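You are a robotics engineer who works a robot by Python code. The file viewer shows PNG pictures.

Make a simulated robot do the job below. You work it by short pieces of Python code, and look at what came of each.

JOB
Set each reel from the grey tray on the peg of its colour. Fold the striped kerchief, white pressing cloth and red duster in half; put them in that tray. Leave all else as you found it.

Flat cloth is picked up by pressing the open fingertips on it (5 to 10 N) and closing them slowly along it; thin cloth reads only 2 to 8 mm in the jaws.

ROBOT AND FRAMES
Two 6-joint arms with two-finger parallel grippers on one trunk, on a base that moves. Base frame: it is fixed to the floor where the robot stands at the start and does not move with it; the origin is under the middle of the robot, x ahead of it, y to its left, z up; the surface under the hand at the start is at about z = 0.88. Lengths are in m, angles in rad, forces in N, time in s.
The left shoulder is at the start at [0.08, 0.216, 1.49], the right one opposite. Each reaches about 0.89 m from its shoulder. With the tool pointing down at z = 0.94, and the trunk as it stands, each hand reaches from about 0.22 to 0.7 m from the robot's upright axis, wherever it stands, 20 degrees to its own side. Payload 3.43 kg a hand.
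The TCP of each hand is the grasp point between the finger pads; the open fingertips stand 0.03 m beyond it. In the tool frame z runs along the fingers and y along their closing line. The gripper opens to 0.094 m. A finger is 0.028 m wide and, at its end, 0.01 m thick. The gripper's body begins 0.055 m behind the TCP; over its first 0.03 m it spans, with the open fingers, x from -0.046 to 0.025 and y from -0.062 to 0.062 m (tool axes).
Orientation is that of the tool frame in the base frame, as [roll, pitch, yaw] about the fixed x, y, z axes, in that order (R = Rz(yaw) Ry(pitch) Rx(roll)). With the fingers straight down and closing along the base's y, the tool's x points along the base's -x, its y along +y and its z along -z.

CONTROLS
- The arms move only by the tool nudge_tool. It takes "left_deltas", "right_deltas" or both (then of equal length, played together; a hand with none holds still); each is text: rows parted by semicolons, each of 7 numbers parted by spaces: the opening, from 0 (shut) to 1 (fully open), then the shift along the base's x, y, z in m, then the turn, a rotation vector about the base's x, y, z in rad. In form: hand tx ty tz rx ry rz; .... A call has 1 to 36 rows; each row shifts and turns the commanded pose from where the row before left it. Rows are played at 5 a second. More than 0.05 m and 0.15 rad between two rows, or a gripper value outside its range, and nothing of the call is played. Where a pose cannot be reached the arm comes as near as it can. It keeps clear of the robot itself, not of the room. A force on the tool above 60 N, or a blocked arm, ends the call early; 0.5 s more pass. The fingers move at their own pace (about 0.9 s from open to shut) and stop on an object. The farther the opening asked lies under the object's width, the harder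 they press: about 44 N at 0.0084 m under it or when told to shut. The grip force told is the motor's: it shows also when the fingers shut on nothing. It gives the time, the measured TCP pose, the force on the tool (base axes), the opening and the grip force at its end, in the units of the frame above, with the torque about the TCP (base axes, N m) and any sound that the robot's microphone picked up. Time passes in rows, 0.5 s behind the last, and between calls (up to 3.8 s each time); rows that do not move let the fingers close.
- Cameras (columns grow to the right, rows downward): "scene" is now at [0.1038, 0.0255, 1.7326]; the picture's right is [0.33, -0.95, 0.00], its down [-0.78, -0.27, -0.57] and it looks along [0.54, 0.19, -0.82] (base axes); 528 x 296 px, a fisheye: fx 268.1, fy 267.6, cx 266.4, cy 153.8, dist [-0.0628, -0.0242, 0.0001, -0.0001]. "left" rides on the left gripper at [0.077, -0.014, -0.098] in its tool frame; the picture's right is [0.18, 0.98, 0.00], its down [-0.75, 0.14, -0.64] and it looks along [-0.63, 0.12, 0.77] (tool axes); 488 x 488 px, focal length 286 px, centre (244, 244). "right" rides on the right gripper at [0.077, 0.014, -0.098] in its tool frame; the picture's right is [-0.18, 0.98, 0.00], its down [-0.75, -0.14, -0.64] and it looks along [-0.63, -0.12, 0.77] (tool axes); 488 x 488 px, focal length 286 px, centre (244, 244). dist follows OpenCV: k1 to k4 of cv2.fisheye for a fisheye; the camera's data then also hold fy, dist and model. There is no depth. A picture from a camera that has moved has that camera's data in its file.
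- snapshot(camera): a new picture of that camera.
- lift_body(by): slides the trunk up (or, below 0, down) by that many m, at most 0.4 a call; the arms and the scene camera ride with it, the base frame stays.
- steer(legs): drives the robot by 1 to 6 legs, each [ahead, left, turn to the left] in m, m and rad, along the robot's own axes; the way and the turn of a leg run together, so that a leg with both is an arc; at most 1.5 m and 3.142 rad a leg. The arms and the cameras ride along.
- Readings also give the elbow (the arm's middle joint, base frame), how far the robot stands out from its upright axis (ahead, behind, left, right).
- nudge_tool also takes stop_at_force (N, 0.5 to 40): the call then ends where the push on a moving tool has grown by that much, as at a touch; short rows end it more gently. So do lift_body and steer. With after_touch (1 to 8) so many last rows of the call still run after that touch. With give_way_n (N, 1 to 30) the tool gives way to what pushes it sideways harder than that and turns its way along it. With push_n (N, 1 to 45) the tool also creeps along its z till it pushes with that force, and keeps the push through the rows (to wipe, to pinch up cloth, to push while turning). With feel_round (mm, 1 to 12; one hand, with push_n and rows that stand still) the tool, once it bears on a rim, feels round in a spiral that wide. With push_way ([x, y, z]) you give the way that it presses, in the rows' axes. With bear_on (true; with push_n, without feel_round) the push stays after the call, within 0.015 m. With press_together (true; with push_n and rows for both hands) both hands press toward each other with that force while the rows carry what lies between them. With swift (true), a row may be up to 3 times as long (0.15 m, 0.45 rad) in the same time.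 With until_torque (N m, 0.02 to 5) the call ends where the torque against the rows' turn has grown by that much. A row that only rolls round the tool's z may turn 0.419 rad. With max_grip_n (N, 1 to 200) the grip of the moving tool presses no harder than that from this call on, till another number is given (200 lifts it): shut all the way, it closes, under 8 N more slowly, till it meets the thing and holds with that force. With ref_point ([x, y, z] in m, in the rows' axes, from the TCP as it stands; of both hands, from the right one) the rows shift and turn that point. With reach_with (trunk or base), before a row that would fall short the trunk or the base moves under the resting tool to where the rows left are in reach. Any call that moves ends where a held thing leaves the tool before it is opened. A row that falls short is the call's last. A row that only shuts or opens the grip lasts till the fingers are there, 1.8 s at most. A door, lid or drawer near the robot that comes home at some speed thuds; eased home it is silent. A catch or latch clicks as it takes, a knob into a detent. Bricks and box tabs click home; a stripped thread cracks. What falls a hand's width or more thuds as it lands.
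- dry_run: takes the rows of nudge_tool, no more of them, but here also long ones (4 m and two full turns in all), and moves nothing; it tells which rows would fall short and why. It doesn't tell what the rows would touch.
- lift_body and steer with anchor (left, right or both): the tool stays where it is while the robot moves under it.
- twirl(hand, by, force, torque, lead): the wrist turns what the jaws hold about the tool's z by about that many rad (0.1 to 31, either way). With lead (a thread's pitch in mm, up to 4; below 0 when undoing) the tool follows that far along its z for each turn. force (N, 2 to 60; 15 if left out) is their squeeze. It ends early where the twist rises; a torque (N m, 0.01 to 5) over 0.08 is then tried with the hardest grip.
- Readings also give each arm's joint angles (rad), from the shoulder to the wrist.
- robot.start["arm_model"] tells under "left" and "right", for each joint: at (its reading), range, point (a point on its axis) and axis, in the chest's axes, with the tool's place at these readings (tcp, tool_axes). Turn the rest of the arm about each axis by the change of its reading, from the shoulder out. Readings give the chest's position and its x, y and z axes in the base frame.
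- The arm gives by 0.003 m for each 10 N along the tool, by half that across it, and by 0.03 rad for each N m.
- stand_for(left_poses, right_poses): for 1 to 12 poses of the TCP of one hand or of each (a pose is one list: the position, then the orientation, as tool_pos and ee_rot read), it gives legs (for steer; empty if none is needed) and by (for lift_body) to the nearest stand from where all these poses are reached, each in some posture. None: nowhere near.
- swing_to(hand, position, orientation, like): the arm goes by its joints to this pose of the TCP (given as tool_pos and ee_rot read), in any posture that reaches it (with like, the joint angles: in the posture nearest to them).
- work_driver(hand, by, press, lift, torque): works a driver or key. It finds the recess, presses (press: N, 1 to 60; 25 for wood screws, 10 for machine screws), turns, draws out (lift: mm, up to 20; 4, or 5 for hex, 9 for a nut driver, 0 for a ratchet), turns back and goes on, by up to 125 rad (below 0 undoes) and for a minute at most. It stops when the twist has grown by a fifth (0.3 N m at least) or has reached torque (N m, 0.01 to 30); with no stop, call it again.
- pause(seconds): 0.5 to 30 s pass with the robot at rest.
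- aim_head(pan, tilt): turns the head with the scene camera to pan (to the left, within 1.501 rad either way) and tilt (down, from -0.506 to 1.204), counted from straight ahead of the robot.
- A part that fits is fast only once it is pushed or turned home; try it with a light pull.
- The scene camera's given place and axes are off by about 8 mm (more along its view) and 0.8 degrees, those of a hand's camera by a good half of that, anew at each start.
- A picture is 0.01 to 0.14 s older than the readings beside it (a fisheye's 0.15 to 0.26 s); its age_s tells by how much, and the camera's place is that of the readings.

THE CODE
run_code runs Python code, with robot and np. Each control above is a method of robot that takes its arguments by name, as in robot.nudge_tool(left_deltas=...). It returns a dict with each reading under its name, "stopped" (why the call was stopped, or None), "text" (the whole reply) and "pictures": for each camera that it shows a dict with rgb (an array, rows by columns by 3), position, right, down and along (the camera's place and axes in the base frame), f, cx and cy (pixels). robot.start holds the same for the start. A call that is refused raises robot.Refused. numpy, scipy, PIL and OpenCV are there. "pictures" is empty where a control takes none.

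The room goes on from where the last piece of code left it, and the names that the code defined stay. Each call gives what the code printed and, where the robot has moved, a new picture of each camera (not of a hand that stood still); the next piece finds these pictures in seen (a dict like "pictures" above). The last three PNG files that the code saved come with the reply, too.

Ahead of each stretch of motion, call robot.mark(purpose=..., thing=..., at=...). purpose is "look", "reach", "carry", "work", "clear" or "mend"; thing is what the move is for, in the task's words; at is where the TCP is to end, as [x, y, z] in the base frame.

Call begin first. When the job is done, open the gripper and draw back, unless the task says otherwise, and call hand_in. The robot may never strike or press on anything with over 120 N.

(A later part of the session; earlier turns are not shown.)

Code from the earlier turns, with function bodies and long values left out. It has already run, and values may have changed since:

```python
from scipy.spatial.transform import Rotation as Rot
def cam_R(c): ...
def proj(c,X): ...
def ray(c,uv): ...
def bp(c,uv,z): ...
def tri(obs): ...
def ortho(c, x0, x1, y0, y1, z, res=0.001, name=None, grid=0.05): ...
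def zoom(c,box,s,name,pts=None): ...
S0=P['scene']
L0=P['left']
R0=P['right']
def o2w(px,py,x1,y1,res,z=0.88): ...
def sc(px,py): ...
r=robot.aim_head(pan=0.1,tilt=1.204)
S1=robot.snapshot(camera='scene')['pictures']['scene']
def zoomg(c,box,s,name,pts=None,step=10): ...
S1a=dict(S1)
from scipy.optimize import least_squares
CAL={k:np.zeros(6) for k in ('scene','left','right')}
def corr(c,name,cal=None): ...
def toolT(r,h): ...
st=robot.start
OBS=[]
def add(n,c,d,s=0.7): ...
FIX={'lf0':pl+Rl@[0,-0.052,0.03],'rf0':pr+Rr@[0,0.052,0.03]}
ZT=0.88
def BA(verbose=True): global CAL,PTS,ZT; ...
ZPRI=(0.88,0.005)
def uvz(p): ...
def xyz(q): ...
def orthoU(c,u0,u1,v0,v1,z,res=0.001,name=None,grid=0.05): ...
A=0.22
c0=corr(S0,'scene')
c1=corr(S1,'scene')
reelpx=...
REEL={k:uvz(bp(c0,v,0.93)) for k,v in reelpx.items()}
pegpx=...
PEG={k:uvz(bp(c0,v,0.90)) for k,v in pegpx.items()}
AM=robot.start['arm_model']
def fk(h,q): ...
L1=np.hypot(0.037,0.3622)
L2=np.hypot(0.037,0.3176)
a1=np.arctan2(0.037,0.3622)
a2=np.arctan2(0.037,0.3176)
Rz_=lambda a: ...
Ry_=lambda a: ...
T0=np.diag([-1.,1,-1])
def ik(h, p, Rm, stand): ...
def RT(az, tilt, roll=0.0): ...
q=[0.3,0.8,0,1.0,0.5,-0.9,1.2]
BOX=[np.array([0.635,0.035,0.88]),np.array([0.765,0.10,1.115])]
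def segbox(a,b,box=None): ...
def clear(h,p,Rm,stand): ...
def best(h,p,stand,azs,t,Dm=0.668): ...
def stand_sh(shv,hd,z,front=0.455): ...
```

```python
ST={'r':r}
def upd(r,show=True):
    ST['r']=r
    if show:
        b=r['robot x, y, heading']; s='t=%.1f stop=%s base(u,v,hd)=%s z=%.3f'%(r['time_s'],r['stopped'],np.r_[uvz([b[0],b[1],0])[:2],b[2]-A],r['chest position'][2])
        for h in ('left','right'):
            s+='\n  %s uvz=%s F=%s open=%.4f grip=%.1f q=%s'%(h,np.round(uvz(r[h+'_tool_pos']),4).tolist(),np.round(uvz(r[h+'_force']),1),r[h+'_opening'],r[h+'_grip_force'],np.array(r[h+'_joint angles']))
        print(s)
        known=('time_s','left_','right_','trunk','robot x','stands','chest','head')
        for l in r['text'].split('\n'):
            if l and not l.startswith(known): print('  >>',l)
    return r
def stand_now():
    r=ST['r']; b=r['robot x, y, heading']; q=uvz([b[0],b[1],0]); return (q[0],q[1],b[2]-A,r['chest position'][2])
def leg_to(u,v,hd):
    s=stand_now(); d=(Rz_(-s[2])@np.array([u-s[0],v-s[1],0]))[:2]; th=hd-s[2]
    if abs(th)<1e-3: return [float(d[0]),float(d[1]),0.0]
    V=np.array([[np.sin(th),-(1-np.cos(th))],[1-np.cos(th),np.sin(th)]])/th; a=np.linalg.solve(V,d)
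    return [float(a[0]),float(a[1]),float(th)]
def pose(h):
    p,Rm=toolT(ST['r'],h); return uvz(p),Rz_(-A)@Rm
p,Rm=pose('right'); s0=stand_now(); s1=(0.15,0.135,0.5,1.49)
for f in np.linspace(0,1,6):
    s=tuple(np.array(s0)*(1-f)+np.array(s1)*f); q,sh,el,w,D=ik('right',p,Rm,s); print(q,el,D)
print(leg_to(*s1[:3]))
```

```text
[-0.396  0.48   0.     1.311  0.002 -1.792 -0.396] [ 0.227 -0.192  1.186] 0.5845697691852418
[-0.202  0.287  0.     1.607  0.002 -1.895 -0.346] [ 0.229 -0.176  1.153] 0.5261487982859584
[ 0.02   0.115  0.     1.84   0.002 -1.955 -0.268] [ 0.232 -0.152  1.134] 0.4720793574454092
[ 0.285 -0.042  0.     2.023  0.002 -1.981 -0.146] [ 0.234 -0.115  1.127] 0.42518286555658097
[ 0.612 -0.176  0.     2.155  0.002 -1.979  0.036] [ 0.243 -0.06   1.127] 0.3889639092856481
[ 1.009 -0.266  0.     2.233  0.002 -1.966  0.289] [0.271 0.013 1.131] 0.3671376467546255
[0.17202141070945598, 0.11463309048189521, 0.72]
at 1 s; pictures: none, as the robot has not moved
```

```python
from scipy.interpolate import PchipInterpolator
from scipy.spatial.transform import Slerp
OPEN={'left':1.0,'right':1.0}
def plan(paths,v=0.04,w=0.12,ease=2.0,hold=0,n=None):
    # paths: hand -> list of (p,R,opening) in the table frame, same number of waypoints for both hands
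    W={h:[pose(h)+(OPEN[h],)]+[(np.array(p,float),Rm,o) for p,Rm,o in ws] for h,ws in paths.items()}
    K=len(next(iter(W.values())))
    seg=[max(max(np.linalg.norm(x[i+1][0]-x[i][0])/v,Rot.from_matrix(x[i+1][1]@x[i][1].T).magnitude()/w,0.05) for x in W.values()) for i in range(K-1)]
    s=np.r_[0,np.cumsum(seg)]; L=s[-1]
    N=n or int(np.ceil(L+ease))
    while True:
        t=(np.arange(N)+0.5); vel=np.minimum(1,np.minimum(t,N-t)/max(ease,0.5)); ss=np.r_[0,np.cumsum(vel)]; ss=np.clip(ss*L/ss[-1],0,L)
        out={}; ok=True
        for h,x in W.items():
            Pp=PchipInterpolator(s,np.array([a[0] for a in x]))(ss); Rs=Slerp(s,Rot.from_matrix(np.array([a[1] for a in x])))(ss)
            Os=np.array([x[min(max(np.searchsorted(s,q_,'left'),1),K-1)][2] for q_ in ss])
            out[h]=(Pp,Rs,Os)
            if np.linalg.norm(np.diff(Pp,axis=0),axis=1).max()>0.0495 or (Rs[1:]*Rs[:-1].inv()).magnitude().max()>0.148: ok=False
        if ok: break
        N+=1
    txt={}
    for h,(Pp,Rs,Os) in out.items():
        rows=[[Os[i+1],*xyz(Pp[i+1]-Pp[i]),*xyz((Rs[i+1]*Rs[i].inv()).as_rotvec())] for i in range(N)]+[[Os[-1],0,0,0,0,0,0]]*hold
        txt[h+'_deltas']='; '.join(' '.join('%.5f'%a for a in row) for row in rows)
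    return txt,out,N+hold
WALLV=-0.355
def check(out,stand=None):
    stand=stand or stand_now()
    for h,(Pp,Rs,Os) in out.items():
        C=[clear(h,p,Rm,stand) for p,Rm in zip(Pp,Rs.as_matrix())]; Q=np.array([c[2] for c in C]); E=np.array([ik(h,p,Rm,stand)[2] for p,Rm in zip(Pp,Rs.as_matrix())])
        print('  chk',h,'rows',len(Pp)-1,'bottle %.3f@%d'%(min(c[0] for c in C),np.argmin([c[0] for c in C])),'Dmax %.3f'%max(c[1] for c in C),'q6',Q[:,5].min().round(2),Q[:,5].max().round(2),'q5',abs(Q[:,4]).max().round(2),'q7',abs(Q[:,6]).max().round(2),'dq',abs(np.diff(Q,axis=0)).max().round(2),'elbow zmin %.3f'%E[:,2].min())
def go(paths,v=0.04,w=0.12,ease=2.0,hold=0,n=None,dry=False,**kw):
    txt,out,N=plan(paths,v,w,ease,hold,n); check(out)
    if dry:
        print(robot.dry_run(**txt)['text'][:600]); return
    r=robot.nudge_tool(**txt,**kw)
    for h in paths: OPEN[h]=paths[h][-1][2]
    return upd(r)
def mark(purpose,thing,q): robot.mark(purpose=purpose,thing=thing,at=[round(float(a),3) for a in xyz(q)])
rad=np.radians
pl_,Rl_=pose('left')
pR=np.array([0.72,-0.15,1.14]); 
mark('reach','blue reel',pR)
r=go({'right':[(pR,RT(rad(5),rad(30)),0.62)],'left':[(uvz([0.50,0.33,1.25]),RT(-A+0.25,rad(45)),1.0)]})
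H={}  # picture store
H['a']=r
r=upd(robot.steer(legs=[leg_to(0.15,0.135,0.5)],anchor='right'))
robot.mark(purpose='look',thing='reels and pegs',at=list(r['right_tool_pos']))
r=upd(robot.aim_head(pan=-0.5,tilt=0.85))
```

```text
chk right rows 9 bottle 0.103@4 Dmax 0.617 q6 -1.79 -1.36 q5 0.04 q7 0.4 dq 0.07 elbow zmin 1.186
  chk left rows 9 bottle 0.100@0 Dmax 0.517 q6 -1.99 -1.83 q5 0.07 q7 0.38 dq 0.14 elbow zmin 1.140
t=3.3 stop=None base(u,v,hd)=[-0.001  0.    -0.22 ] z=1.490
  left uvz=[0.5603, 0.2123, 1.2502] F=[-1.3  2.4  0.3] open=0.0941 grip=0.0 q=[ 0.274  0.173  0.     2.442  0.019 -1.831 -0.014]
  right uvz=[0.7207, -0.1497, 1.1403] F=[1.1 0.8 0.8] open=0.0579 grip=0.1 q=[-0.337  0.766  0.     1.121 -0.012 -1.363  0.03 ]
  >> left joints allow a turn about the tool's z of: [2.967, -2.967]
  >> right joints allow a turn about the tool's z of: [2.967, -2.967]
t=9.8 stop=None base(u,v,hd)=[0.153 0.141 0.5  ] z=1.490
  left uvz=[0.432, 0.6696, 1.2502] F=[-3.4 -0.1 -0.8] open=0.0941 grip=0.2 q=[ 0.276  0.173  0.     2.442  0.021 -1.831 -0.016]
  right uvz=[0.7247, -0.1429, 1.1395] F=[1.4 0.7 0.8] open=0.0579 grip=0.0 q=[ 0.956  0.08   0.     2.227  0.276 -1.838 -0.41 ]
t=11.2 stop=None base(u,v,hd)=[0.153 0.141 0.5  ] z=1.490
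  left uvz=[0.4316, 0.67, 1.25] F=[-2.1  0.3  0. ] open=0.0941 grip=0.0 q=[ 0.276  0.173  0.     2.442  0.021 -1.831 -0.016]
  right uvz=[0.7245, -0.1424, 1.1398] F=[ 1.4 -0.8  1.2] open=0.0579 grip=0.0 q=[ 0.956  0.08   0.     2.227  0.276 -1.838 -0.41 ]
at 11 s; pictures: scene, right, left
```

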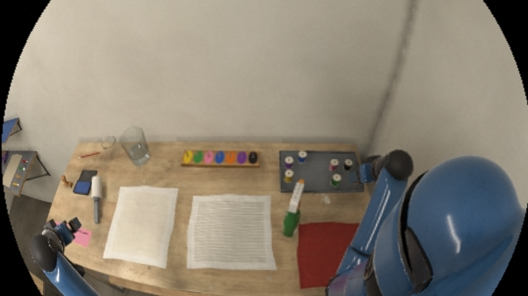

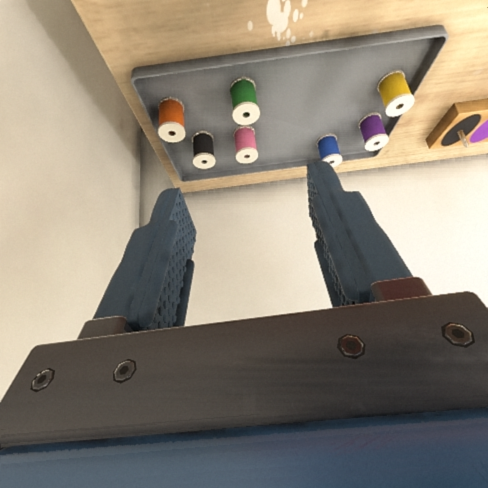

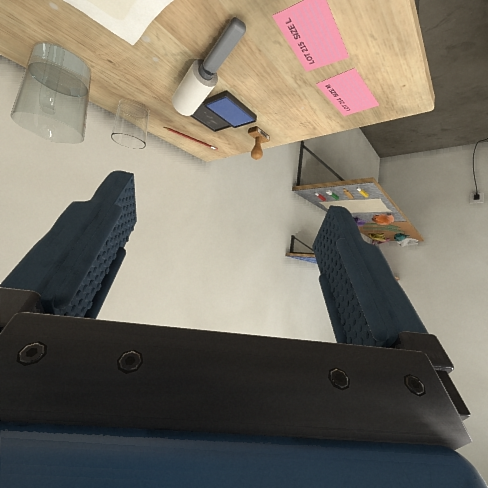

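```python
def avg(cam,n=4):
    ps=[robot.snapshot(camera=cam)['pictures'][cam] for _ in range(n)]
    c=dict(ps[-1]); c['rgb']=np.round(np.mean([p['rgb'].astype(float) for p in ps],0)).astype(np.uint8); return c
S2=avg('scene'); R2=avg('right'); L2c=avg('left',2)
Ra=H['a']['pictures'].get('right'); print(H['a']['pictures'].keys())
zoomg(R2,(120,0,488,200),4,'z0.png',step=20)
zoomg(S2,(170,135,370,295),8,'z1.png')
zoomg(S2,(176,143,266,173),18,'z2.png')
```

```text
dict_keys([])
at 11 s; pictures: z0.png, z1.png, z2.png
```

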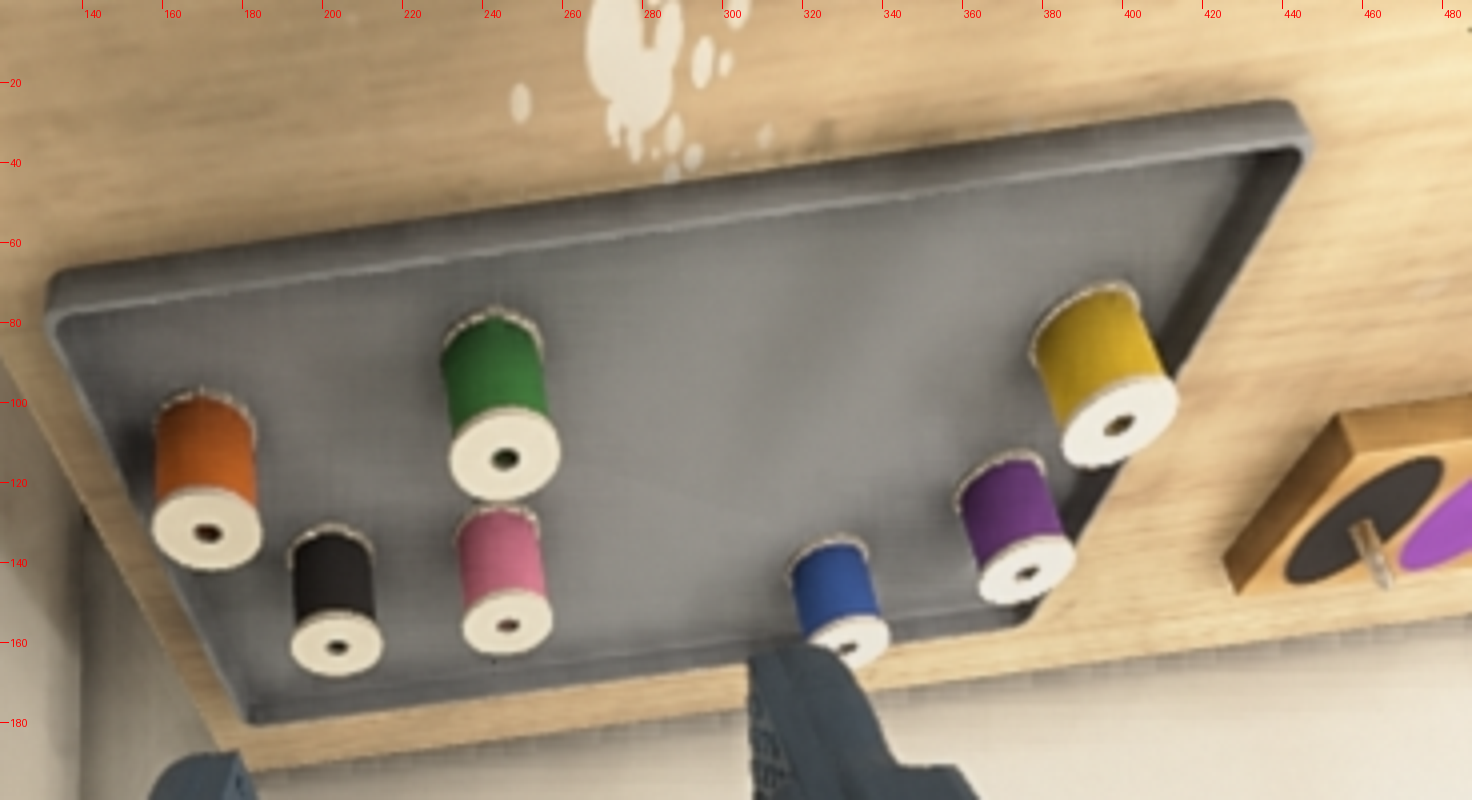

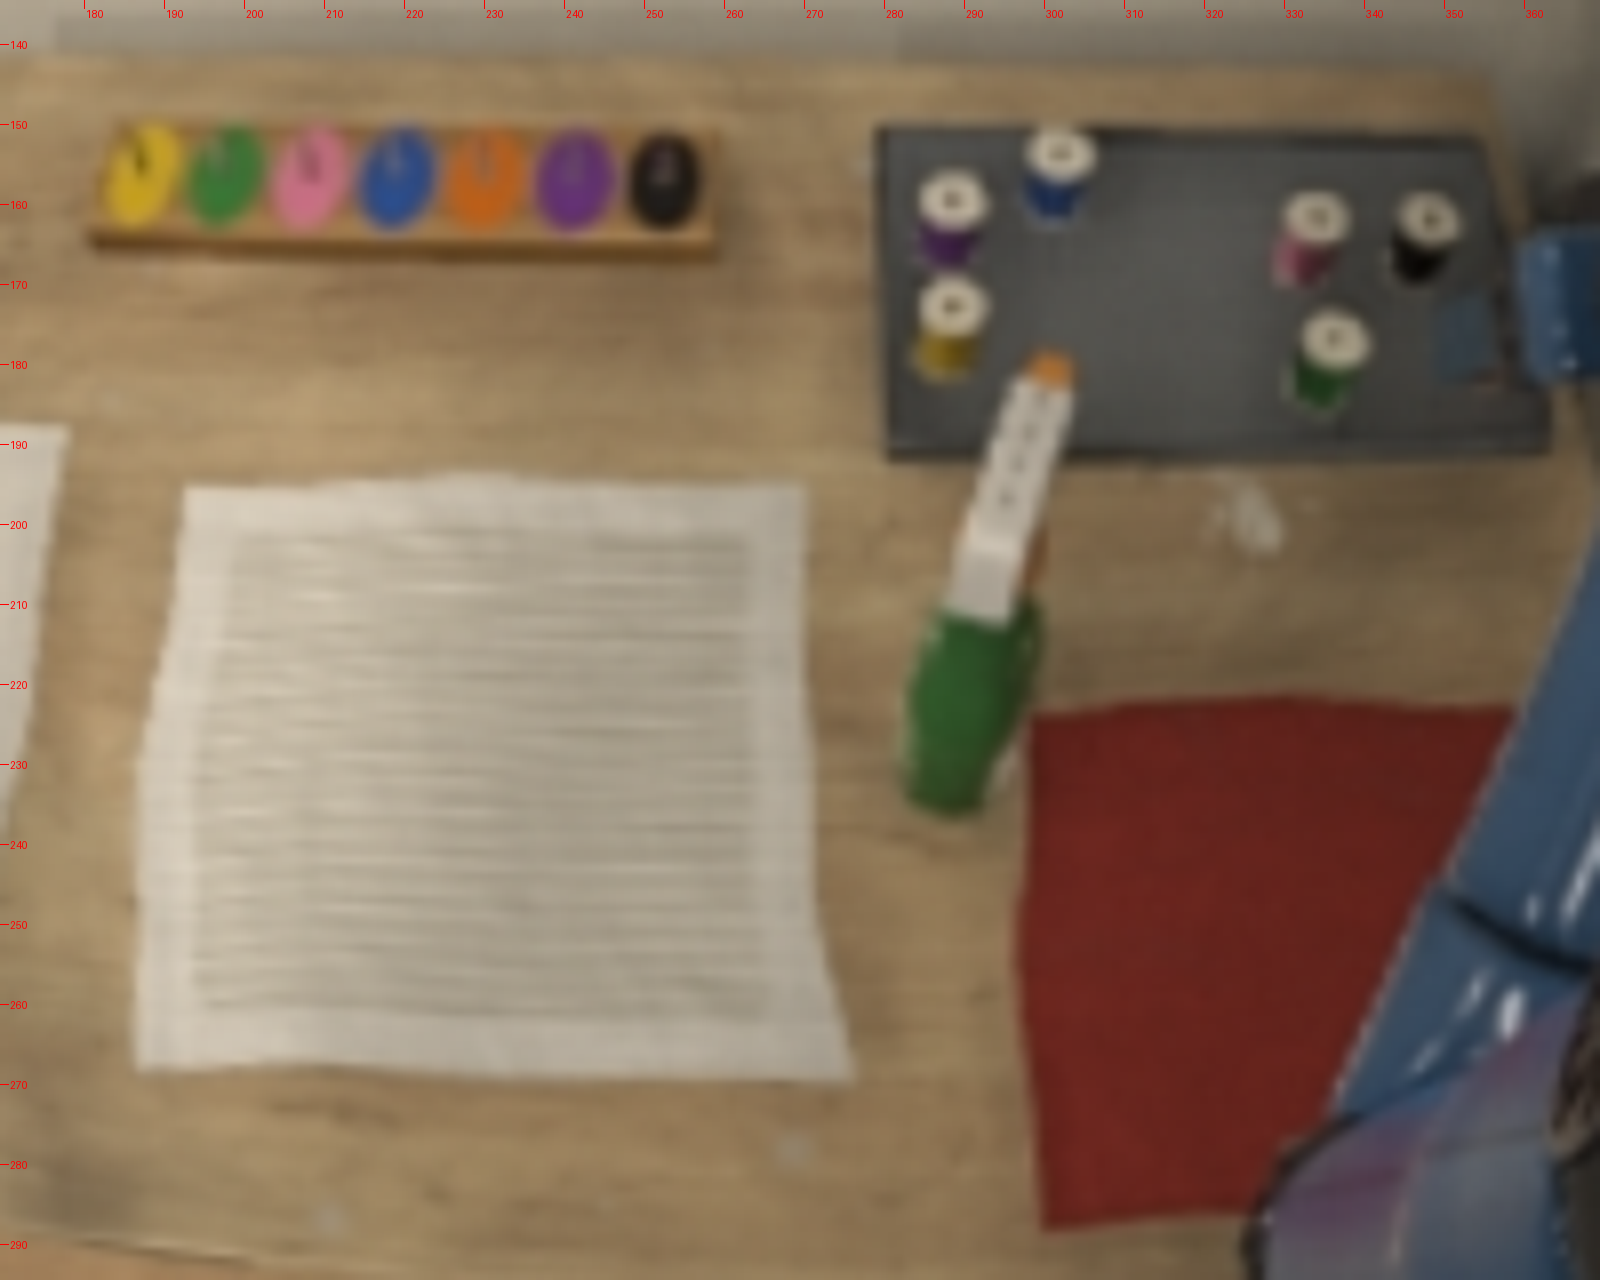

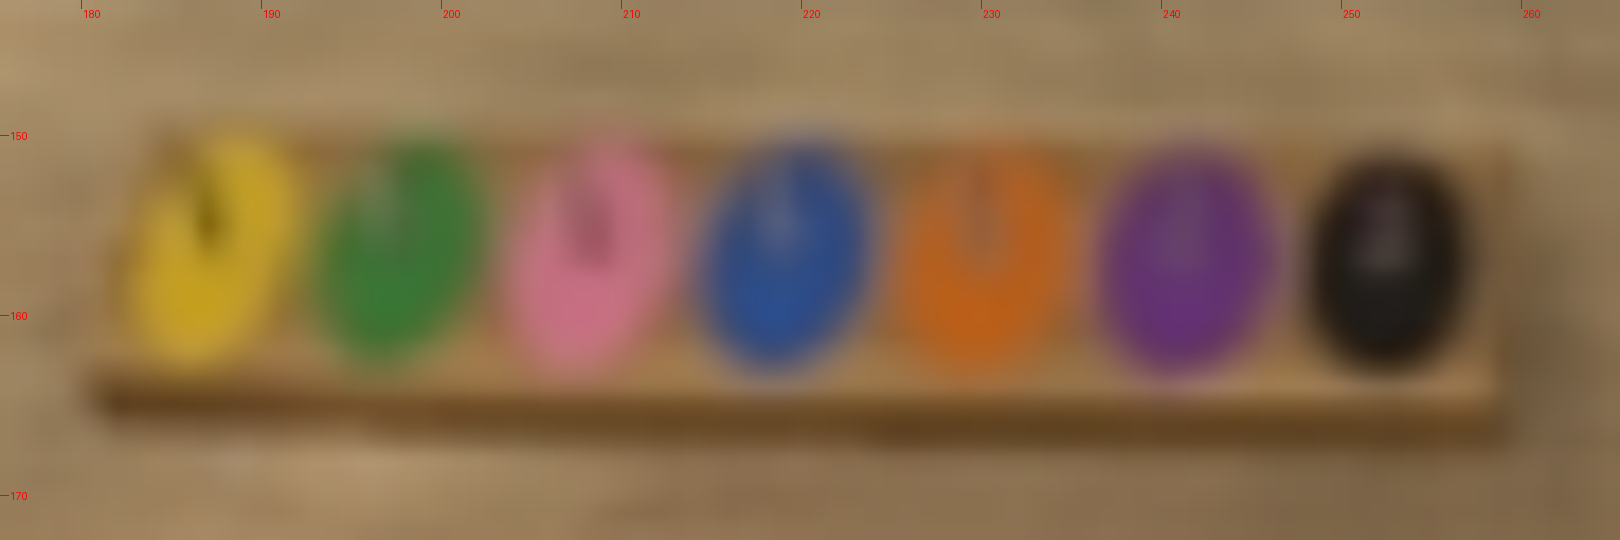

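```python
add('right',R2,{'h_orange':(171.5,132.75),'h_black':(203.75,161.25),'h_pink':(246.5,155.75),'h_green':(245.75,114),'h_blue':(331.25,161.5),'h_purple':(376.25,142.5),'h_yellow':(399.25,105.5)},0.4)
add('right',R2,{'d_black':(460.6,129.8),'p_black':(465.3,144.8)},0.8)
add('scene',S2,{'h_purple':(288.5,159.5),'h_blue':(302,153.6),'h_yellow':(288.5,172.75),'h_pink':(334.25,161.6),'h_black':(348.25,162),'h_green':(336.4,176.9)},0.35)
add('scene',S2,{'t_kFL':(192.5,195.25),'t_kFR':(270.25,195.1),'t_kNR':(276.6,269.9),'t_kNL':(186.4,268.4),'t_rFL':(298.25,223.75),'t_rNL':(299.75,288.4),'t_st':(268.6,278.25),'t_wFR':(178.1,187.75),'noz':(300.9,180.6),'bback':(291.75,211.75)},0.6)
add('scene',S2,{'d_yellow':(187.3,156.7),'d_green':(197.7,156.7),'d_pink':(208.4,156.8),'d_blue':(219.1,156.9),'d_orange':(230.2,156.9),'d_purple':(241.4,157.1),'d_black':(252.6,157.2)},0.35)
add('scene',S0,{'h_purple':(272.9,99.1),'h_blue':(286.4,95.25),'h_pink':(315.6,104.75),'h_black':(329.4,106.6),'h_green':(315.1,117.75),'h_orange':(336.25,118)},0.35)
add('scene',S0,{'noz':(271.75,108.9),'bback':(259.9,134.5)},0.7)
add('scene',S1,{'h_purple':(223.9,36.5),'h_blue':(236.6,30.5),'h_pink':(267.4,34),'h_black':(281.6,33.25),'h_green':(269,46.1),'h_orange':(290.6,42.6)},0.35)
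add('scene',S1,{'noz':(222.9,44.5),'bback':(215.5,71.4)},0.7)
add('left',L0,{'t_kNL':(434,21)},2)
COL=['black','purple','orange','blue','pink','green','yellow']
def ex_planes(X,zt,cal):
    hz=np.array([X['h_'+k][2] for k in COL]); dz=np.array([X['d_'+k][2] for k in COL])
    o=list((hz-hz.mean())/0.0003)+list((dz-dz.mean())/0.0003)
    for k in COL:
        if 'p_'+k in X: o+=list((X['p_'+k][:2]-X['d_'+k][:2])/0.0005)
    return o
EXTRA=[ex_planes]
BA()
for k,v in PTS.items(): print(k,np.round(uvz(v),4))
zoomg(R2,(120,140,400,330),5,'z0.png',step=20)
zoomg(R0,(90,130,450,340),4,'z1.png',step=20)
```

```text
scene [ 0.5   0.85 -0.35] [ 0.2 -6.4 -7.4]
left [0.19 0.16 0.18] [ 3.2 -2.2 -1.3]
right [-0.94 -0.11  0.56] [-0.4  5.1  1.9]
ZT 0.8882717087738576 cost 27.516327258455604
bback [0.646 0.071 1.076]
d_black [0.998 0.201 0.91 ]
d_blue [0.998 0.342 0.91 ]
d_green [0.998 0.436 0.91 ]
d_orange [0.999 0.295 0.91 ]
d_pink [0.998 0.389 0.91 ]
d_purple [0.999 0.247 0.91 ]
d_yellow [0.997 0.483 0.91 ]
h_black [ 0.958 -0.197  0.934]
h_blue [ 1.001 -0.004  0.934]
h_green [ 0.88  -0.131  0.934]
h_orange [ 0.894 -0.224  0.934]
h_pink [ 0.959 -0.135  0.934]
h_purple [0.968 0.054 0.934]
h_yellow [0.9   0.057 0.934]
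noz [0.735 0.042 1.108]
p_black [0.998 0.201 0.936]
t_kFL [0.815 0.432 0.888]
t_kFR [0.826 0.127 0.889]
t_kNL [0.511 0.412 0.888]
t_kNR [0.523 0.108 0.889]
t_rFL [0.702 0.029 0.889]
t_rNL [0.455 0.034 0.888]
t_st [0.494 0.134 0.887]
t_wFR [0.848 0.499 0.888]
at 11 s; pictures: z0.png, z1.png
```

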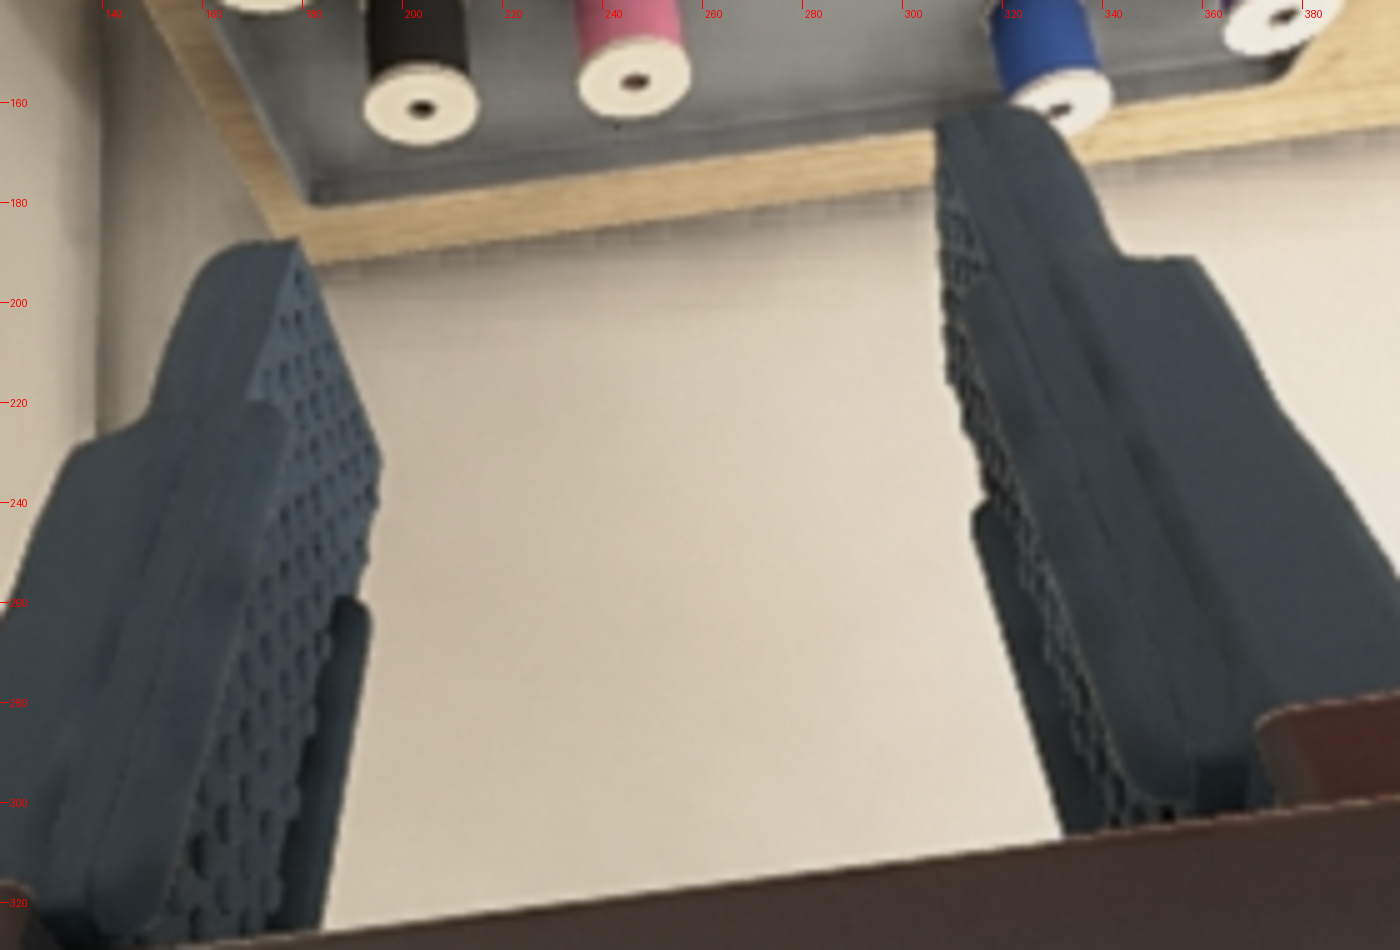

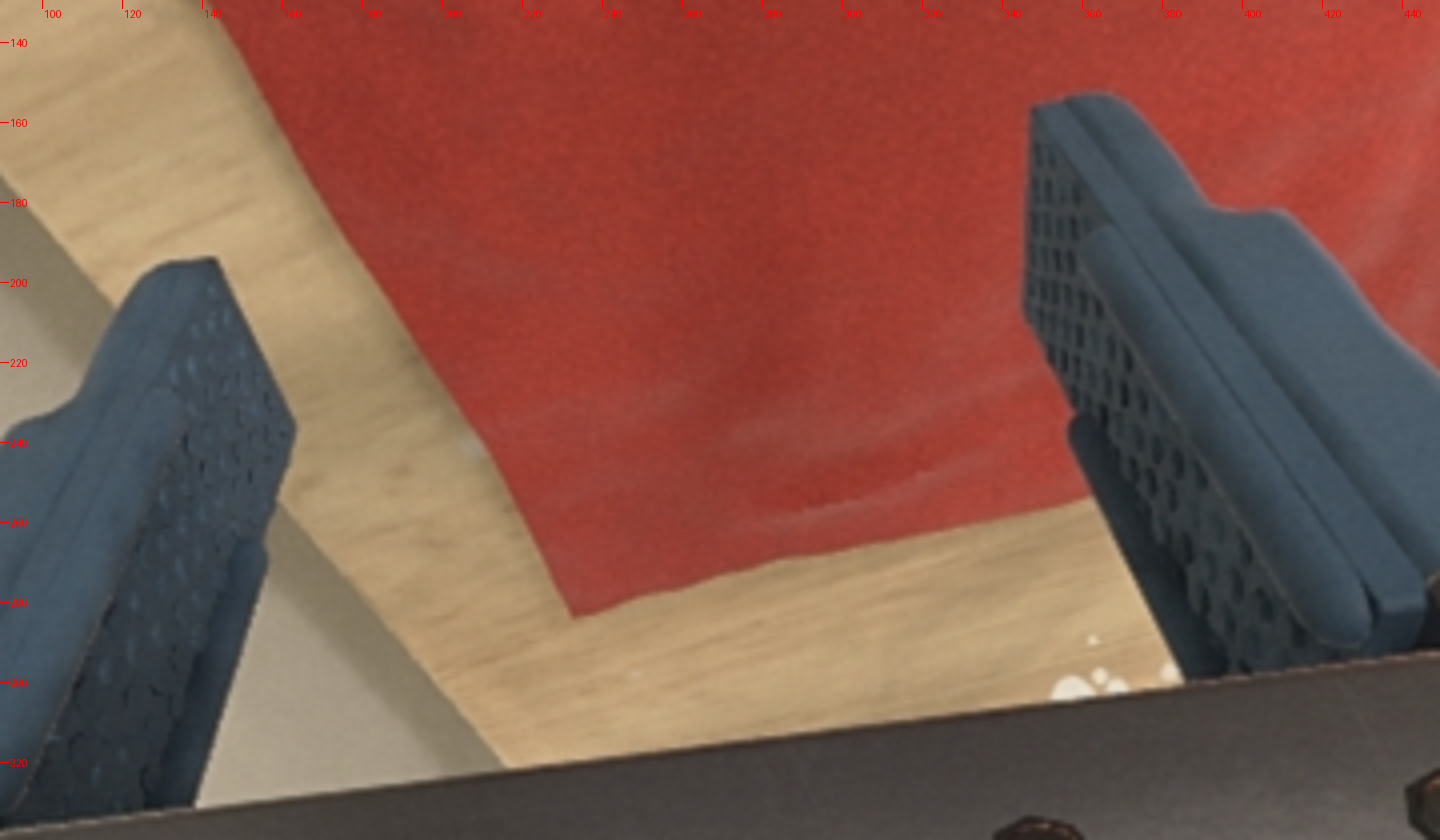

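```python
def toolcam(c,r,h):
    p,Rm=toolT(r,h); d=dict(c); d['position']=Rm.T@(np.asarray(c['position'])-p)
    for k in ('right','down','along'): d[k]=Rm.T@np.asarray(c[k])
    return d
TC={'right':toolcam(R0,st,'right'),'left':toolcam(L0,st,'left')}
print(TC['right']['position'],toolcam(R2,ST['r'],'right')['position'],TC['right']['along'],toolcam(R2,ST['r'],'right')['along'])
FT=[('right',0.0941,-1,1,(143.75,193.75)),('right',0.0941,-1,-1,(163.75,237)),('right',0.0941,1,1,(347.25,156.25)),('right',0.0941,1,-1,(345.25,207)),
    ('right',0.0579,-1,1,(179.1,187.1)),('right',0.0579,-1,-1,(196.1,231.9)),('right',0.0579,1,1,(306.7,163.7)),('right',0.0579,1,-1,(308.7,215.5))]
for use in (False,True):
  for h,o,sy,sx,uv in FT:
    c=corr(TC[h],h) if use else TC[h]; d=ray(c,uv); t=(0.03-c['position'][2])/d[2]; print(o,sy,sx,np.round((c['position']+t*d)*1000,1))
zoomg(L0,(80,150,420,340),4,'z1.png',step=20)
```

```text
[ 0.077  0.014 -0.097] [ 0.077  0.014 -0.098] [-0.631 -0.119  0.767] [-0.63  -0.118  0.767]
0.0941 -1 1 [ 13.6 -49.4  30. ]
0.0941 -1 -1 [-14.9 -49.5  30. ]
0.0941 1 1 [14.8 51.1 30. ]
0.0941 1 -1 [-13.3  51.3  30. ]
0.0579 -1 1 [ 13.9 -30.5  30. ]
0.0579 -1 -1 [-14.7 -30.3  30. ]
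0.0579 1 1 [14.6 32.5 30. ]
0.0579 1 -1 [-15.2  32.2  30. ]
0.0941 -1 1 [  5.6 -52.4  30. ]
0.0941 -1 -1 [-23.9 -53.1  30. ]
0.0941 1 1 [ 5.8 50.3 30. ]
0.0941 1 -1 [-23.3  50.4  30. ]
0.0579 -1 1 [  5.7 -33.2  30. ]
0.0579 -1 -1 [-23.9 -33.4  30. ]
0.0579 1 1 [ 5.8 31.3 30. ]
0.0579 1 -1 [-25.1  30.8  30. ]
at 11 s; pictures: z1.png
```

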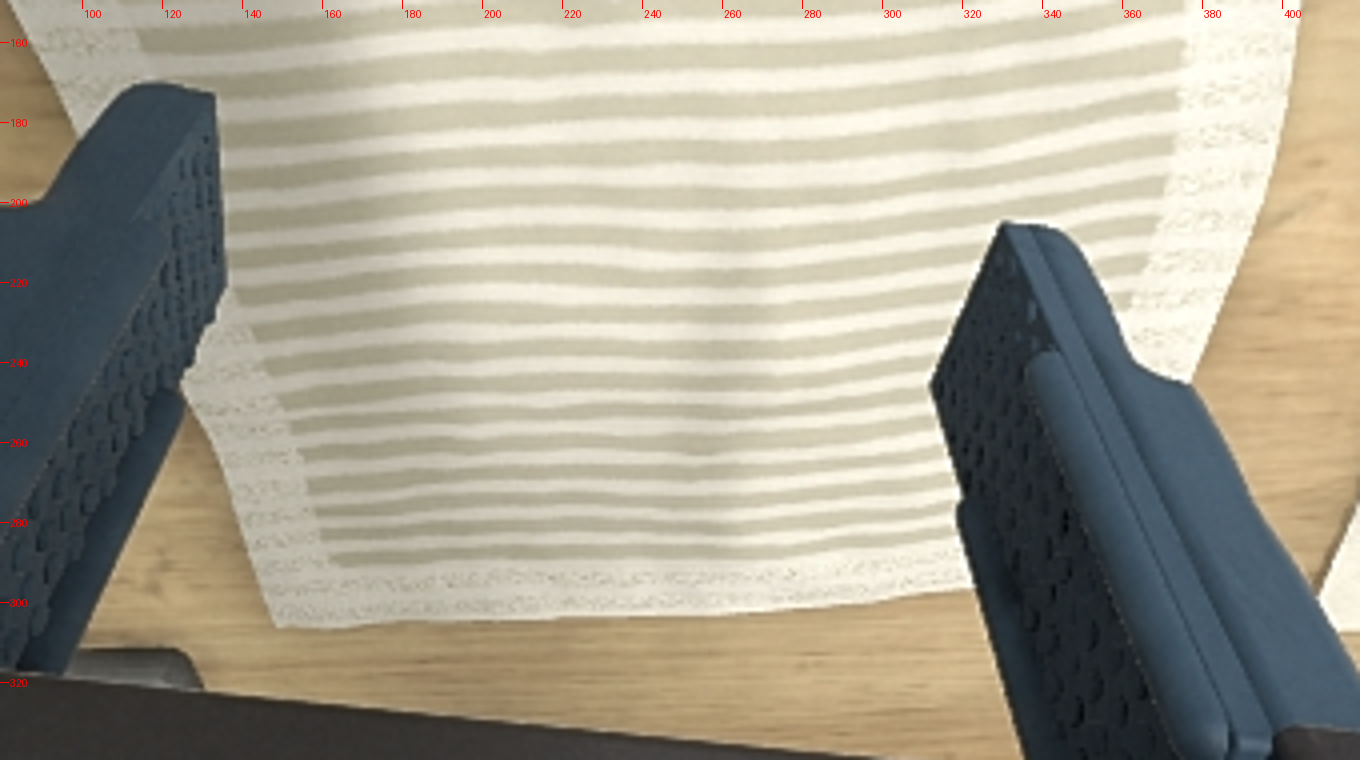

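```python
FT+=[('left',0.0941,-1,1,(133.25,173)),('left',0.0941,-1,-1,(136.25,221.25)),('left',0.0941,1,1,(330.25,204.75)),('left',0.0941,1,-1,(312,245.5))]
for c in (S0,S1,S1a,L0,R0): c['ep']=0
for c in (S2,R2,L2c): c['ep']=1
EP={0:np.zeros(3),1:np.zeros(3)}; EPC={0:np.zeros(3),1:xyz([0.153,0.141,0])}; FP=np.array([0.001,0.014,0.03]); CUR=1
def corr(c,name,cal=None,ep=None):
    p=(cal or CAL)[name]; R=cam_R(c); R2_=R@Rot.from_rotvec(p[:3]).as_matrix(); pos=np.asarray(c['position'])+R@p[3:]
    e=c.get('ep')
    if e is not None:
        o=(ep or EP)[e]; Z=Rz_(o[2]); R2_=Z@R2_; pos=Z@(pos-EPC[e])+EPC[e]+np.array([o[0],o[1],0])
    d=dict(c); d['position']=pos; d['right'],d['down'],d['along']=R2_[:,0],R2_[:,1],R2_[:,2]; return d
from scipy.sparse import lil_matrix
ODO=(0.003,0.003)
def BA(verbose=True):
    global CAL,PTS,ZT,EP,FP
    names=sorted({o[3] for o in OBS if o[3] not in FIX}); X0=[]
    for n in names:
        ob=[o for o in OBS if o[3]==n]
        X0.append(PTS[n] if n in PTS else bp(corr(ob[0][1],ob[0][0]),ob[0][2],0.88 if n.startswith('t_') else 0.92))
    cams=list(CAL); eps=[e for e in EP if e!=CUR]; ne=len(eps)
    x0=np.concatenate([np.concatenate([CAL[k] for k in cams]),[ZT],FP,np.ravel([EP[e] for e in eps]),np.ravel(X0)])
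    groups={}
    for i,o in enumerate(OBS): groups.setdefault(id(o[1]),[]).append(i)
    def un(x):
        ep={e:x[22+3*i:25+3*i] for i,e in enumerate(eps)}; ep[CUR]=np.zeros(3)
        return {k:x[6*i:6*i+6] for i,k in enumerate(cams)},x[18],x[19:22],ep,dict(zip(names,x[22+3*ne:].reshape(-1,3)))
    def f(x):
        cal,zt,fp,ep,X=un(x); o=ep[0]; X.update({k:Rz_(o[2])@v+[o[0],o[1],0] for k,v in FIX.items()})
        rr=np.zeros((len(OBS),2))
        for g in groups.values():
            c=corr(OBS[g[0]][1],OBS[g[0]][0],cal,ep)
            rr[g]=(proj(c,[X[OBS[i][3]] for i in g])-[OBS[i][2] for i in g])/np.array([OBS[i][4] for i in g])[:,None]
        res=list(rr.ravel())
        for h in ('left','right'):
            F=[a for a in FT if a[0]==h]
            res+=list(((proj(corr(TC[h],h,cal),[[sx*fp[1],sy*(o_/2+fp[0]),fp[2]] for _,o_,sy,sx,uv in F])-[a[4] for a in F])/0.8).ravel())
        res+=list((fp-[0.0005,0.014,0.03])/[0.001,0.0005,0.002])
        for k in cams:
            sc_=1 if k=='scene' else 0.55
            res+=list(cal[k][:3]/(0.008*sc_))+list(cal[k][3:]/(np.array([.005,.005,.009])*sc_))
        for e in eps: res+=list(ep[e]/[ODO[0],ODO[0],ODO[1]])
        res.append((zt-ZPRI[0])/ZPRI[1])
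        for n in names: res.append((X[n][2]-zt)/0.001 if n.startswith('t_') else (X[n][2]-0.92)/1.0)
        for g in EXTRA: res+=list(g(X,zt,cal))
        return np.array(res)
    s=least_squares(f,x0,loss='soft_l1',f_scale=2.0,x_scale=0.01)
    CAL,ZT,FP,EP,PTS=un(s.x)
    if verbose:
        for k in CAL: print(k,np.round(np.degrees(CAL[k][:3]),2),np.round(CAL[k][3:]*1000,1))
        print('ZT %.4f cost %.1f'%(ZT,s.cost),'FP',FP*1000,'EP',{k:v*1000 for k,v in EP.items()})
        for o,rr in zip(OBS,s.fun[:2*len(OBS)].reshape(-1,2)):
            if np.hypot(*rr)>2.2: print('  res',o[0],o[3],np.round(rr*o[4],1))
def show(pre=''):
    for k,v in PTS.items():
        if k.startswith(pre): print(k,np.round(uvz(v),4).tolist())
BA(); show()
```

```text
scene [ 0.21  0.62 -0.35] [ 2.3 -8.4 -8.5]
left [0.21 0.21 0.29] [ 6.1 -3.5 -0.2]
right [-0.88 -0.25  0.52] [-0.5 -1.   3.8]
ZT 0.8838 cost 37.2 FP [ 1.034 13.793 26.79 ] EP {0: array([-1.701, -1.577, -0.769]), 1: array([0., 0., 0.])}
  res scene rf0 [ 0.3 -2.8]
  res scene lf0 [ 1.1 -2.6]
bback [0.6474, 0.0716, 1.0691]
d_black [1.0021, 0.2037, 0.8992]
d_blue [1.0025, 0.3466, 0.8992]
d_green [1.0019, 0.4416, 0.8992]
d_orange [1.0033, 0.2987, 0.8992]
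d_pink [1.0022, 0.3936, 0.8992]
d_purple [1.003, 0.2508, 0.8992]
d_yellow [1.001, 0.4893, 0.8992]
h_black [0.9612, -0.1982, 0.9243]
h_blue [1.0043, -0.0031, 0.9243]
h_green [0.8822, -0.1314, 0.9243]
h_orange [0.8963, -0.2257, 0.9243]
h_pink [0.9618, -0.1354, 0.9243]
h_purple [0.9708, 0.0552, 0.9243]
h_yellow [0.9022, 0.0587, 0.9243]
noz [0.7376, 0.0423, 1.1007]
p_black [1.0022, 0.2035, 0.9262]
t_kFL [0.814, 0.4352, 0.8838]
t_kFR [0.8241, 0.128, 0.8839]
t_kNL [0.509, 0.4156, 0.8838]
t_kNR [0.5211, 0.1088, 0.8841]
t_rFL [0.6993, 0.0293, 0.8837]
t_rNL [0.4525, 0.0341, 0.8838]
t_st [0.4919, 0.1349, 0.8836]
t_wFR [0.8468, 0.5032, 0.8838]
at 11 s; pictures: none, as the robot has not moved
```

```python
CAPS=[((0.655,0.069,1.085),(0.735,0.043,1.10),0.023),((0.675,0.063,0.88),(0.675,0.063,1.02),0.033),((0.705,0.053,0.88),(0.705,0.053,1.02),0.033),((0.69,0.058,1.02),(0.69,0.058,1.08),0.022),((0.73,0.045,1.03),(0.73,0.045,1.09),0.012)]
BP=np.concatenate([np.linspace(a,b,9) for a,b,r_ in CAPS]); BR=np.concatenate([[r_]*9 for a,b,r_ in CAPS])
def segbox(a,b,box=None):
    d=b-a; t=np.clip((BP-a)@d/(d@d+1e-12),0,1); return (np.linalg.norm(BP-a-t[:,None]*d,axis=1)-BR).min()
# overlay of the bottle model and arm widths
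Sx=corr(S2,'scene'); zoomg(S2,(260,140,460,296),6,'z0.png',pts=list(proj(Sx,[xyz(p) for p in BP]))+list(proj(Sx,[xyz(p) for p in ik('right',*pose('right'),stand_now())[1:4]])))
c=corr(TC['right'],'right')
for uv in [(358.5,191.1),(343.5,190.5),(329,163),(374,220),(399,254),(371,283),(134,229.5),(149,222)]:
    d=ray(c,uv); print(uv,[(np.round((c['position']+d*(xx-c['position'][0])/d[0])*1000,1)) for xx in (0.014,0.008)])
def tcp_for(top,Rm,d=0.005,zg=0.021): return np.array(top)-[0,0,d]-zg*Rm[:,2]
s=stand_now()
for sz in (1.3,1.34):
  for t in (30,35):
    for az in (20,30,40,50,60):
        Rm=RT(rad(az),rad(t)); g=tcp_for(uvz(PTS['h_blue']),Rm); print(sz,t,az,clear('right',g,Rm,s[:3]+(sz,)))
```

```text
(358.5, 191.1) [array([14. , 44.3, -2.1]), array([ 8. , 47.3,  7. ])]
(343.5, 190.5) [array([14. , 39.4, -0. ]), array([ 8. , 42. ,  9.2])]
(329, 163) [array([14. , 39.3, 23.4]), array([ 8. , 41.9, 35. ])]
(374, 220) [array([ 14. ,  43.8, -19.9]), array([  8. ,  46.8, -12.6])]
(399, 254) [array([ 14. ,  45. , -36.1]), array([  8. ,  48.1, -30.4])]
(371, 283) [array([ 14. ,  34.7, -44.8]), array([  8. ,  36.8, -40. ])]
(134, 229.5) [array([ 14. , -43.6,  -2.8]), array([  8. , -49.2,   6.1])]
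(149, 222) [array([ 14. , -38.1,   0.8]), array([  8. , -43.2,  10.1])]
1.3 30 20 (0.013567882344183796, 0.601479104746289, array([ 0.556,  0.695,  0.   ,  1.212, -0.201, -1.421,  0.386]))
1.3 30 30 (0.024704934813597985, 0.6105912935602011, array([ 0.586,  0.726,  0.   ,  1.154, -0.293, -1.443,  0.582]))
1.3 30 40 (0.03386189538006424, 0.6228313059467893, array([ 0.611,  0.77 ,  0.   ,  1.071, -0.372, -1.47 ,  0.777]))
1.3 30 50 (0.040935922073942234, 0.6376595636780464, array([ 0.631,  0.829,  0.   ,  0.959, -0.437, -1.495,  0.972]))
1.3 30 60 (0.046810064619555315, 0.6544665500871851, array([ 0.646,  0.907,  0.   ,  0.807, -0.484, -1.512,  1.172]))
1.3 35 20 (0.020900021211621468, 0.5904163763755699, array([ 0.568,  0.639,  0.   ,  1.278, -0.24 , -1.354,  0.401]))
1.3 35 30 (0.03368604367965456, 0.6010502129967258, array([ 0.603,  0.675,  0.   ,  1.214, -0.349, -1.384,  0.602]))
1.3 35 40 (0.0439097483708717, 0.6152885902043386, array([ 0.632,  0.724,  0.   ,  1.123, -0.442, -1.422,  0.801]))
1.3 35 50 (0.05121339984005658, 0.6324724103991846, array([ 0.655,  0.79 ,  0.   ,  1.   , -0.517, -1.459,  0.999]))
1.3 35 60 (0.05547645722750421, 0.6518694482130526, array([ 0.671,  0.877,  0.   ,  0.833, -0.571, -1.488,  1.201]))
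1.34 30 20 (0.01055432562505304, 0.6149601456872943, array([ 0.556,  0.672,  0.   ,  1.125, -0.205, -1.315,  0.408]))
1.34 30 30 (0.022506541300982626, 0.6238754644228771, array([ 0.586,  0.706,  0.   ,  1.063, -0.299, -1.338,  0.615]))
1.34 30 40 (0.032938560835266896, 0.6358598139564443, array([ 0.611,  0.755,  0.   ,  0.973, -0.379, -1.365,  0.819]))
1.34 30 50 (0.04237697620310544, 0.6503911027123737, array([ 0.631,  0.822,  0.   ,  0.847, -0.443, -1.388,  1.023]))
1.34 30 60 (0.053228667944649956, 0.6668772994489788, array([ 0.646,  0.916,  0.   ,  0.665, -0.492, -1.394,  1.235]))
1.34 35 20 (0.016447815245884026, 0.6048452985429227, array([ 0.568,  0.617,  0.   ,  1.191, -0.247, -1.247,  0.428]))
1.34 35 30 (0.029857817615859157, 0.6152297913954006, array([ 0.603,  0.655,  0.   ,  1.123, -0.358, -1.281,  0.642]))
1.34 35 40 (0.04101680398566077, 0.6291473491263084, array([ 0.632,  0.709,  0.   ,  1.025, -0.452, -1.319,  0.851]))
1.34 35 50 (0.050238815222531936, 0.6459626054139459, array([ 0.655,  0.783,  0.   ,  0.888, -0.526, -1.356,  1.059]))
1.34 35 60 (0.05985895625274316, 0.664966251166635, array([ 0.671,  0.886,  0.   ,  0.69 , -0.581, -1.376,  1.275]))
at 11 s; pictures: z0.png
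```

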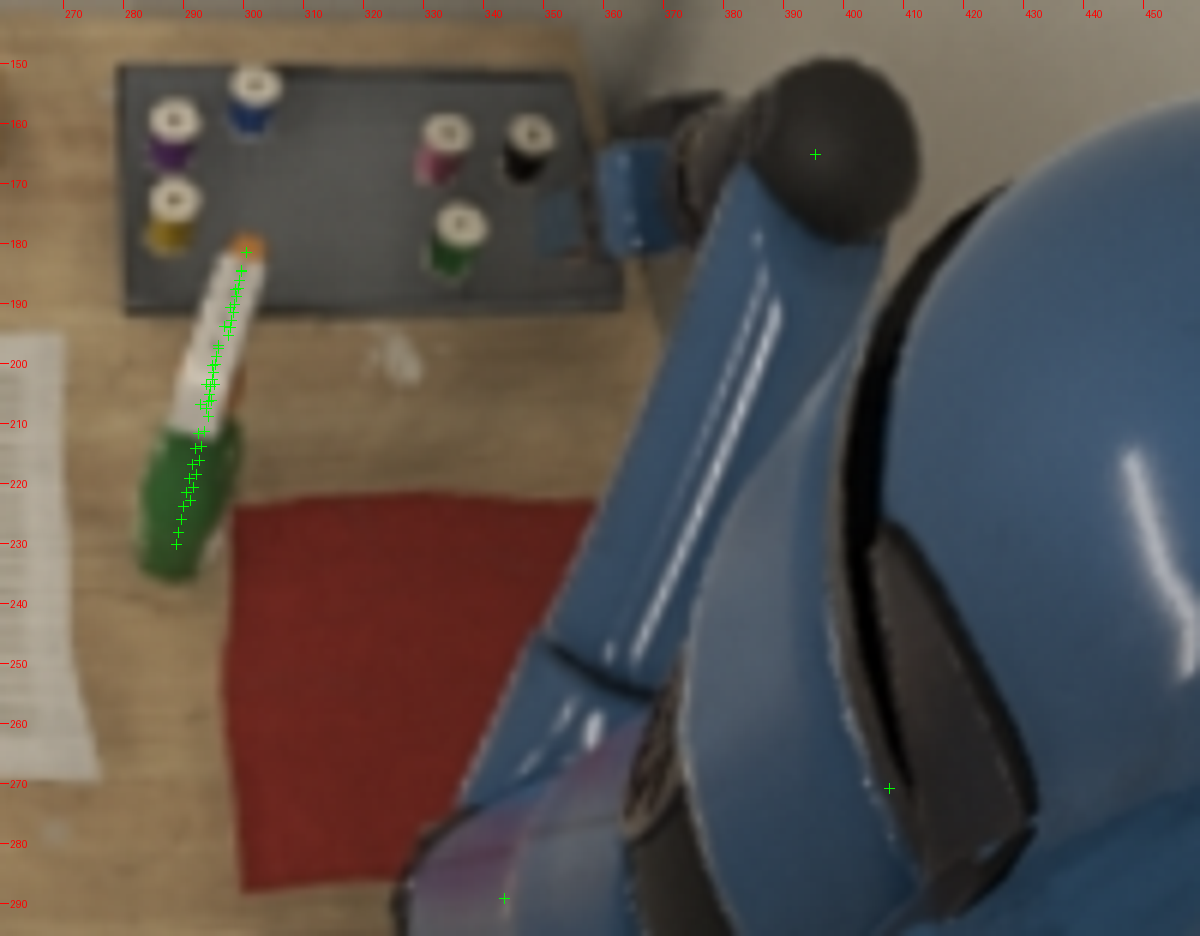

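```python
Rg=RT(rad(45),rad(35)); g=tcp_for(uvz(PTS['h_blue']),Rg); pre=g-0.05*Rg[:,2]+[0,0,0.02]
s=stand_now()
print(g,pre,[round(clear('right',pre+[0,0,dz],Rg,s[:3]+(1.32+dz,))[0],3) for dz in (0,0.05,0.1,0.17)])
mark('reach','blue reel',pre)
r=go({'right':[(pre+[0,0,0.17],Rg,0.6)]})
R3=avg('right',3); R3['ep']=1
r=upd(robot.lift_body(by=-0.17))
R4=avg('right',3); R4['ep']=1; S4=avg('scene',3); S4['ep']=1
def pr(c,name,pre=('h_','d_','p_')):
    cc=corr(c,name); return {k:proj(cc,v)[0] for k,v in PTS.items() if k.startswith(pre)}
zoomg(R3,(0,0,488,260),3,'z0.png',pts=pr(R3,'right').values(),step=20)
zoomg(R4,(0,0,488,330),3,'z1.png',pts=pr(R4,'right').values(),step=20)
```

```text
[ 0.996 -0.012  0.936] [ 0.976 -0.032  0.997] [0.062, 0.07, 0.091, 0.136]
  chk right rows 9 bottle 0.109@3 Dmax 0.596 q6 -1.84 -1.59 q5 0.49 q7 0.86 dq 0.17 elbow zmin 1.132
t=13.5 stop=None base(u,v,hd)=[0.153 0.141 0.5  ] z=1.490
  left uvz=[0.4314, 0.67, 1.25] F=[-1.8  0.1  0.1] open=0.0941 grip=0.1 q=[ 0.276  0.173  0.     2.442  0.021 -1.831 -0.016]
  right uvz=[0.9759, -0.0319, 1.1678] F=[1.  0.4 0.6] open=0.0579 grip=0.0 q=[ 0.688  0.726  0.     1.255  0.49  -1.6   -0.857]
  >> right joints allow a turn about the tool's z of: [3.84, -2.094]
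t=16.1 stop=None base(u,v,hd)=[0.153 0.141 0.5  ] z=1.320
  left uvz=[0.4315, 0.6697, 1.0805] F=[-1.   0.4  0.5] open=0.0941 grip=0.0 q=[ 0.274  0.173  0.     2.442  0.021 -1.831 -0.016]
  right uvz=[0.9755, -0.0318, 0.999] F=[0.  0.5 0.7] open=0.0579 grip=0.1 q=[ 0.688  0.724  0.     1.26   0.49  -1.602 -0.853]
at 16 s; pictures: scene, right, left, z0.png, z1.png
```

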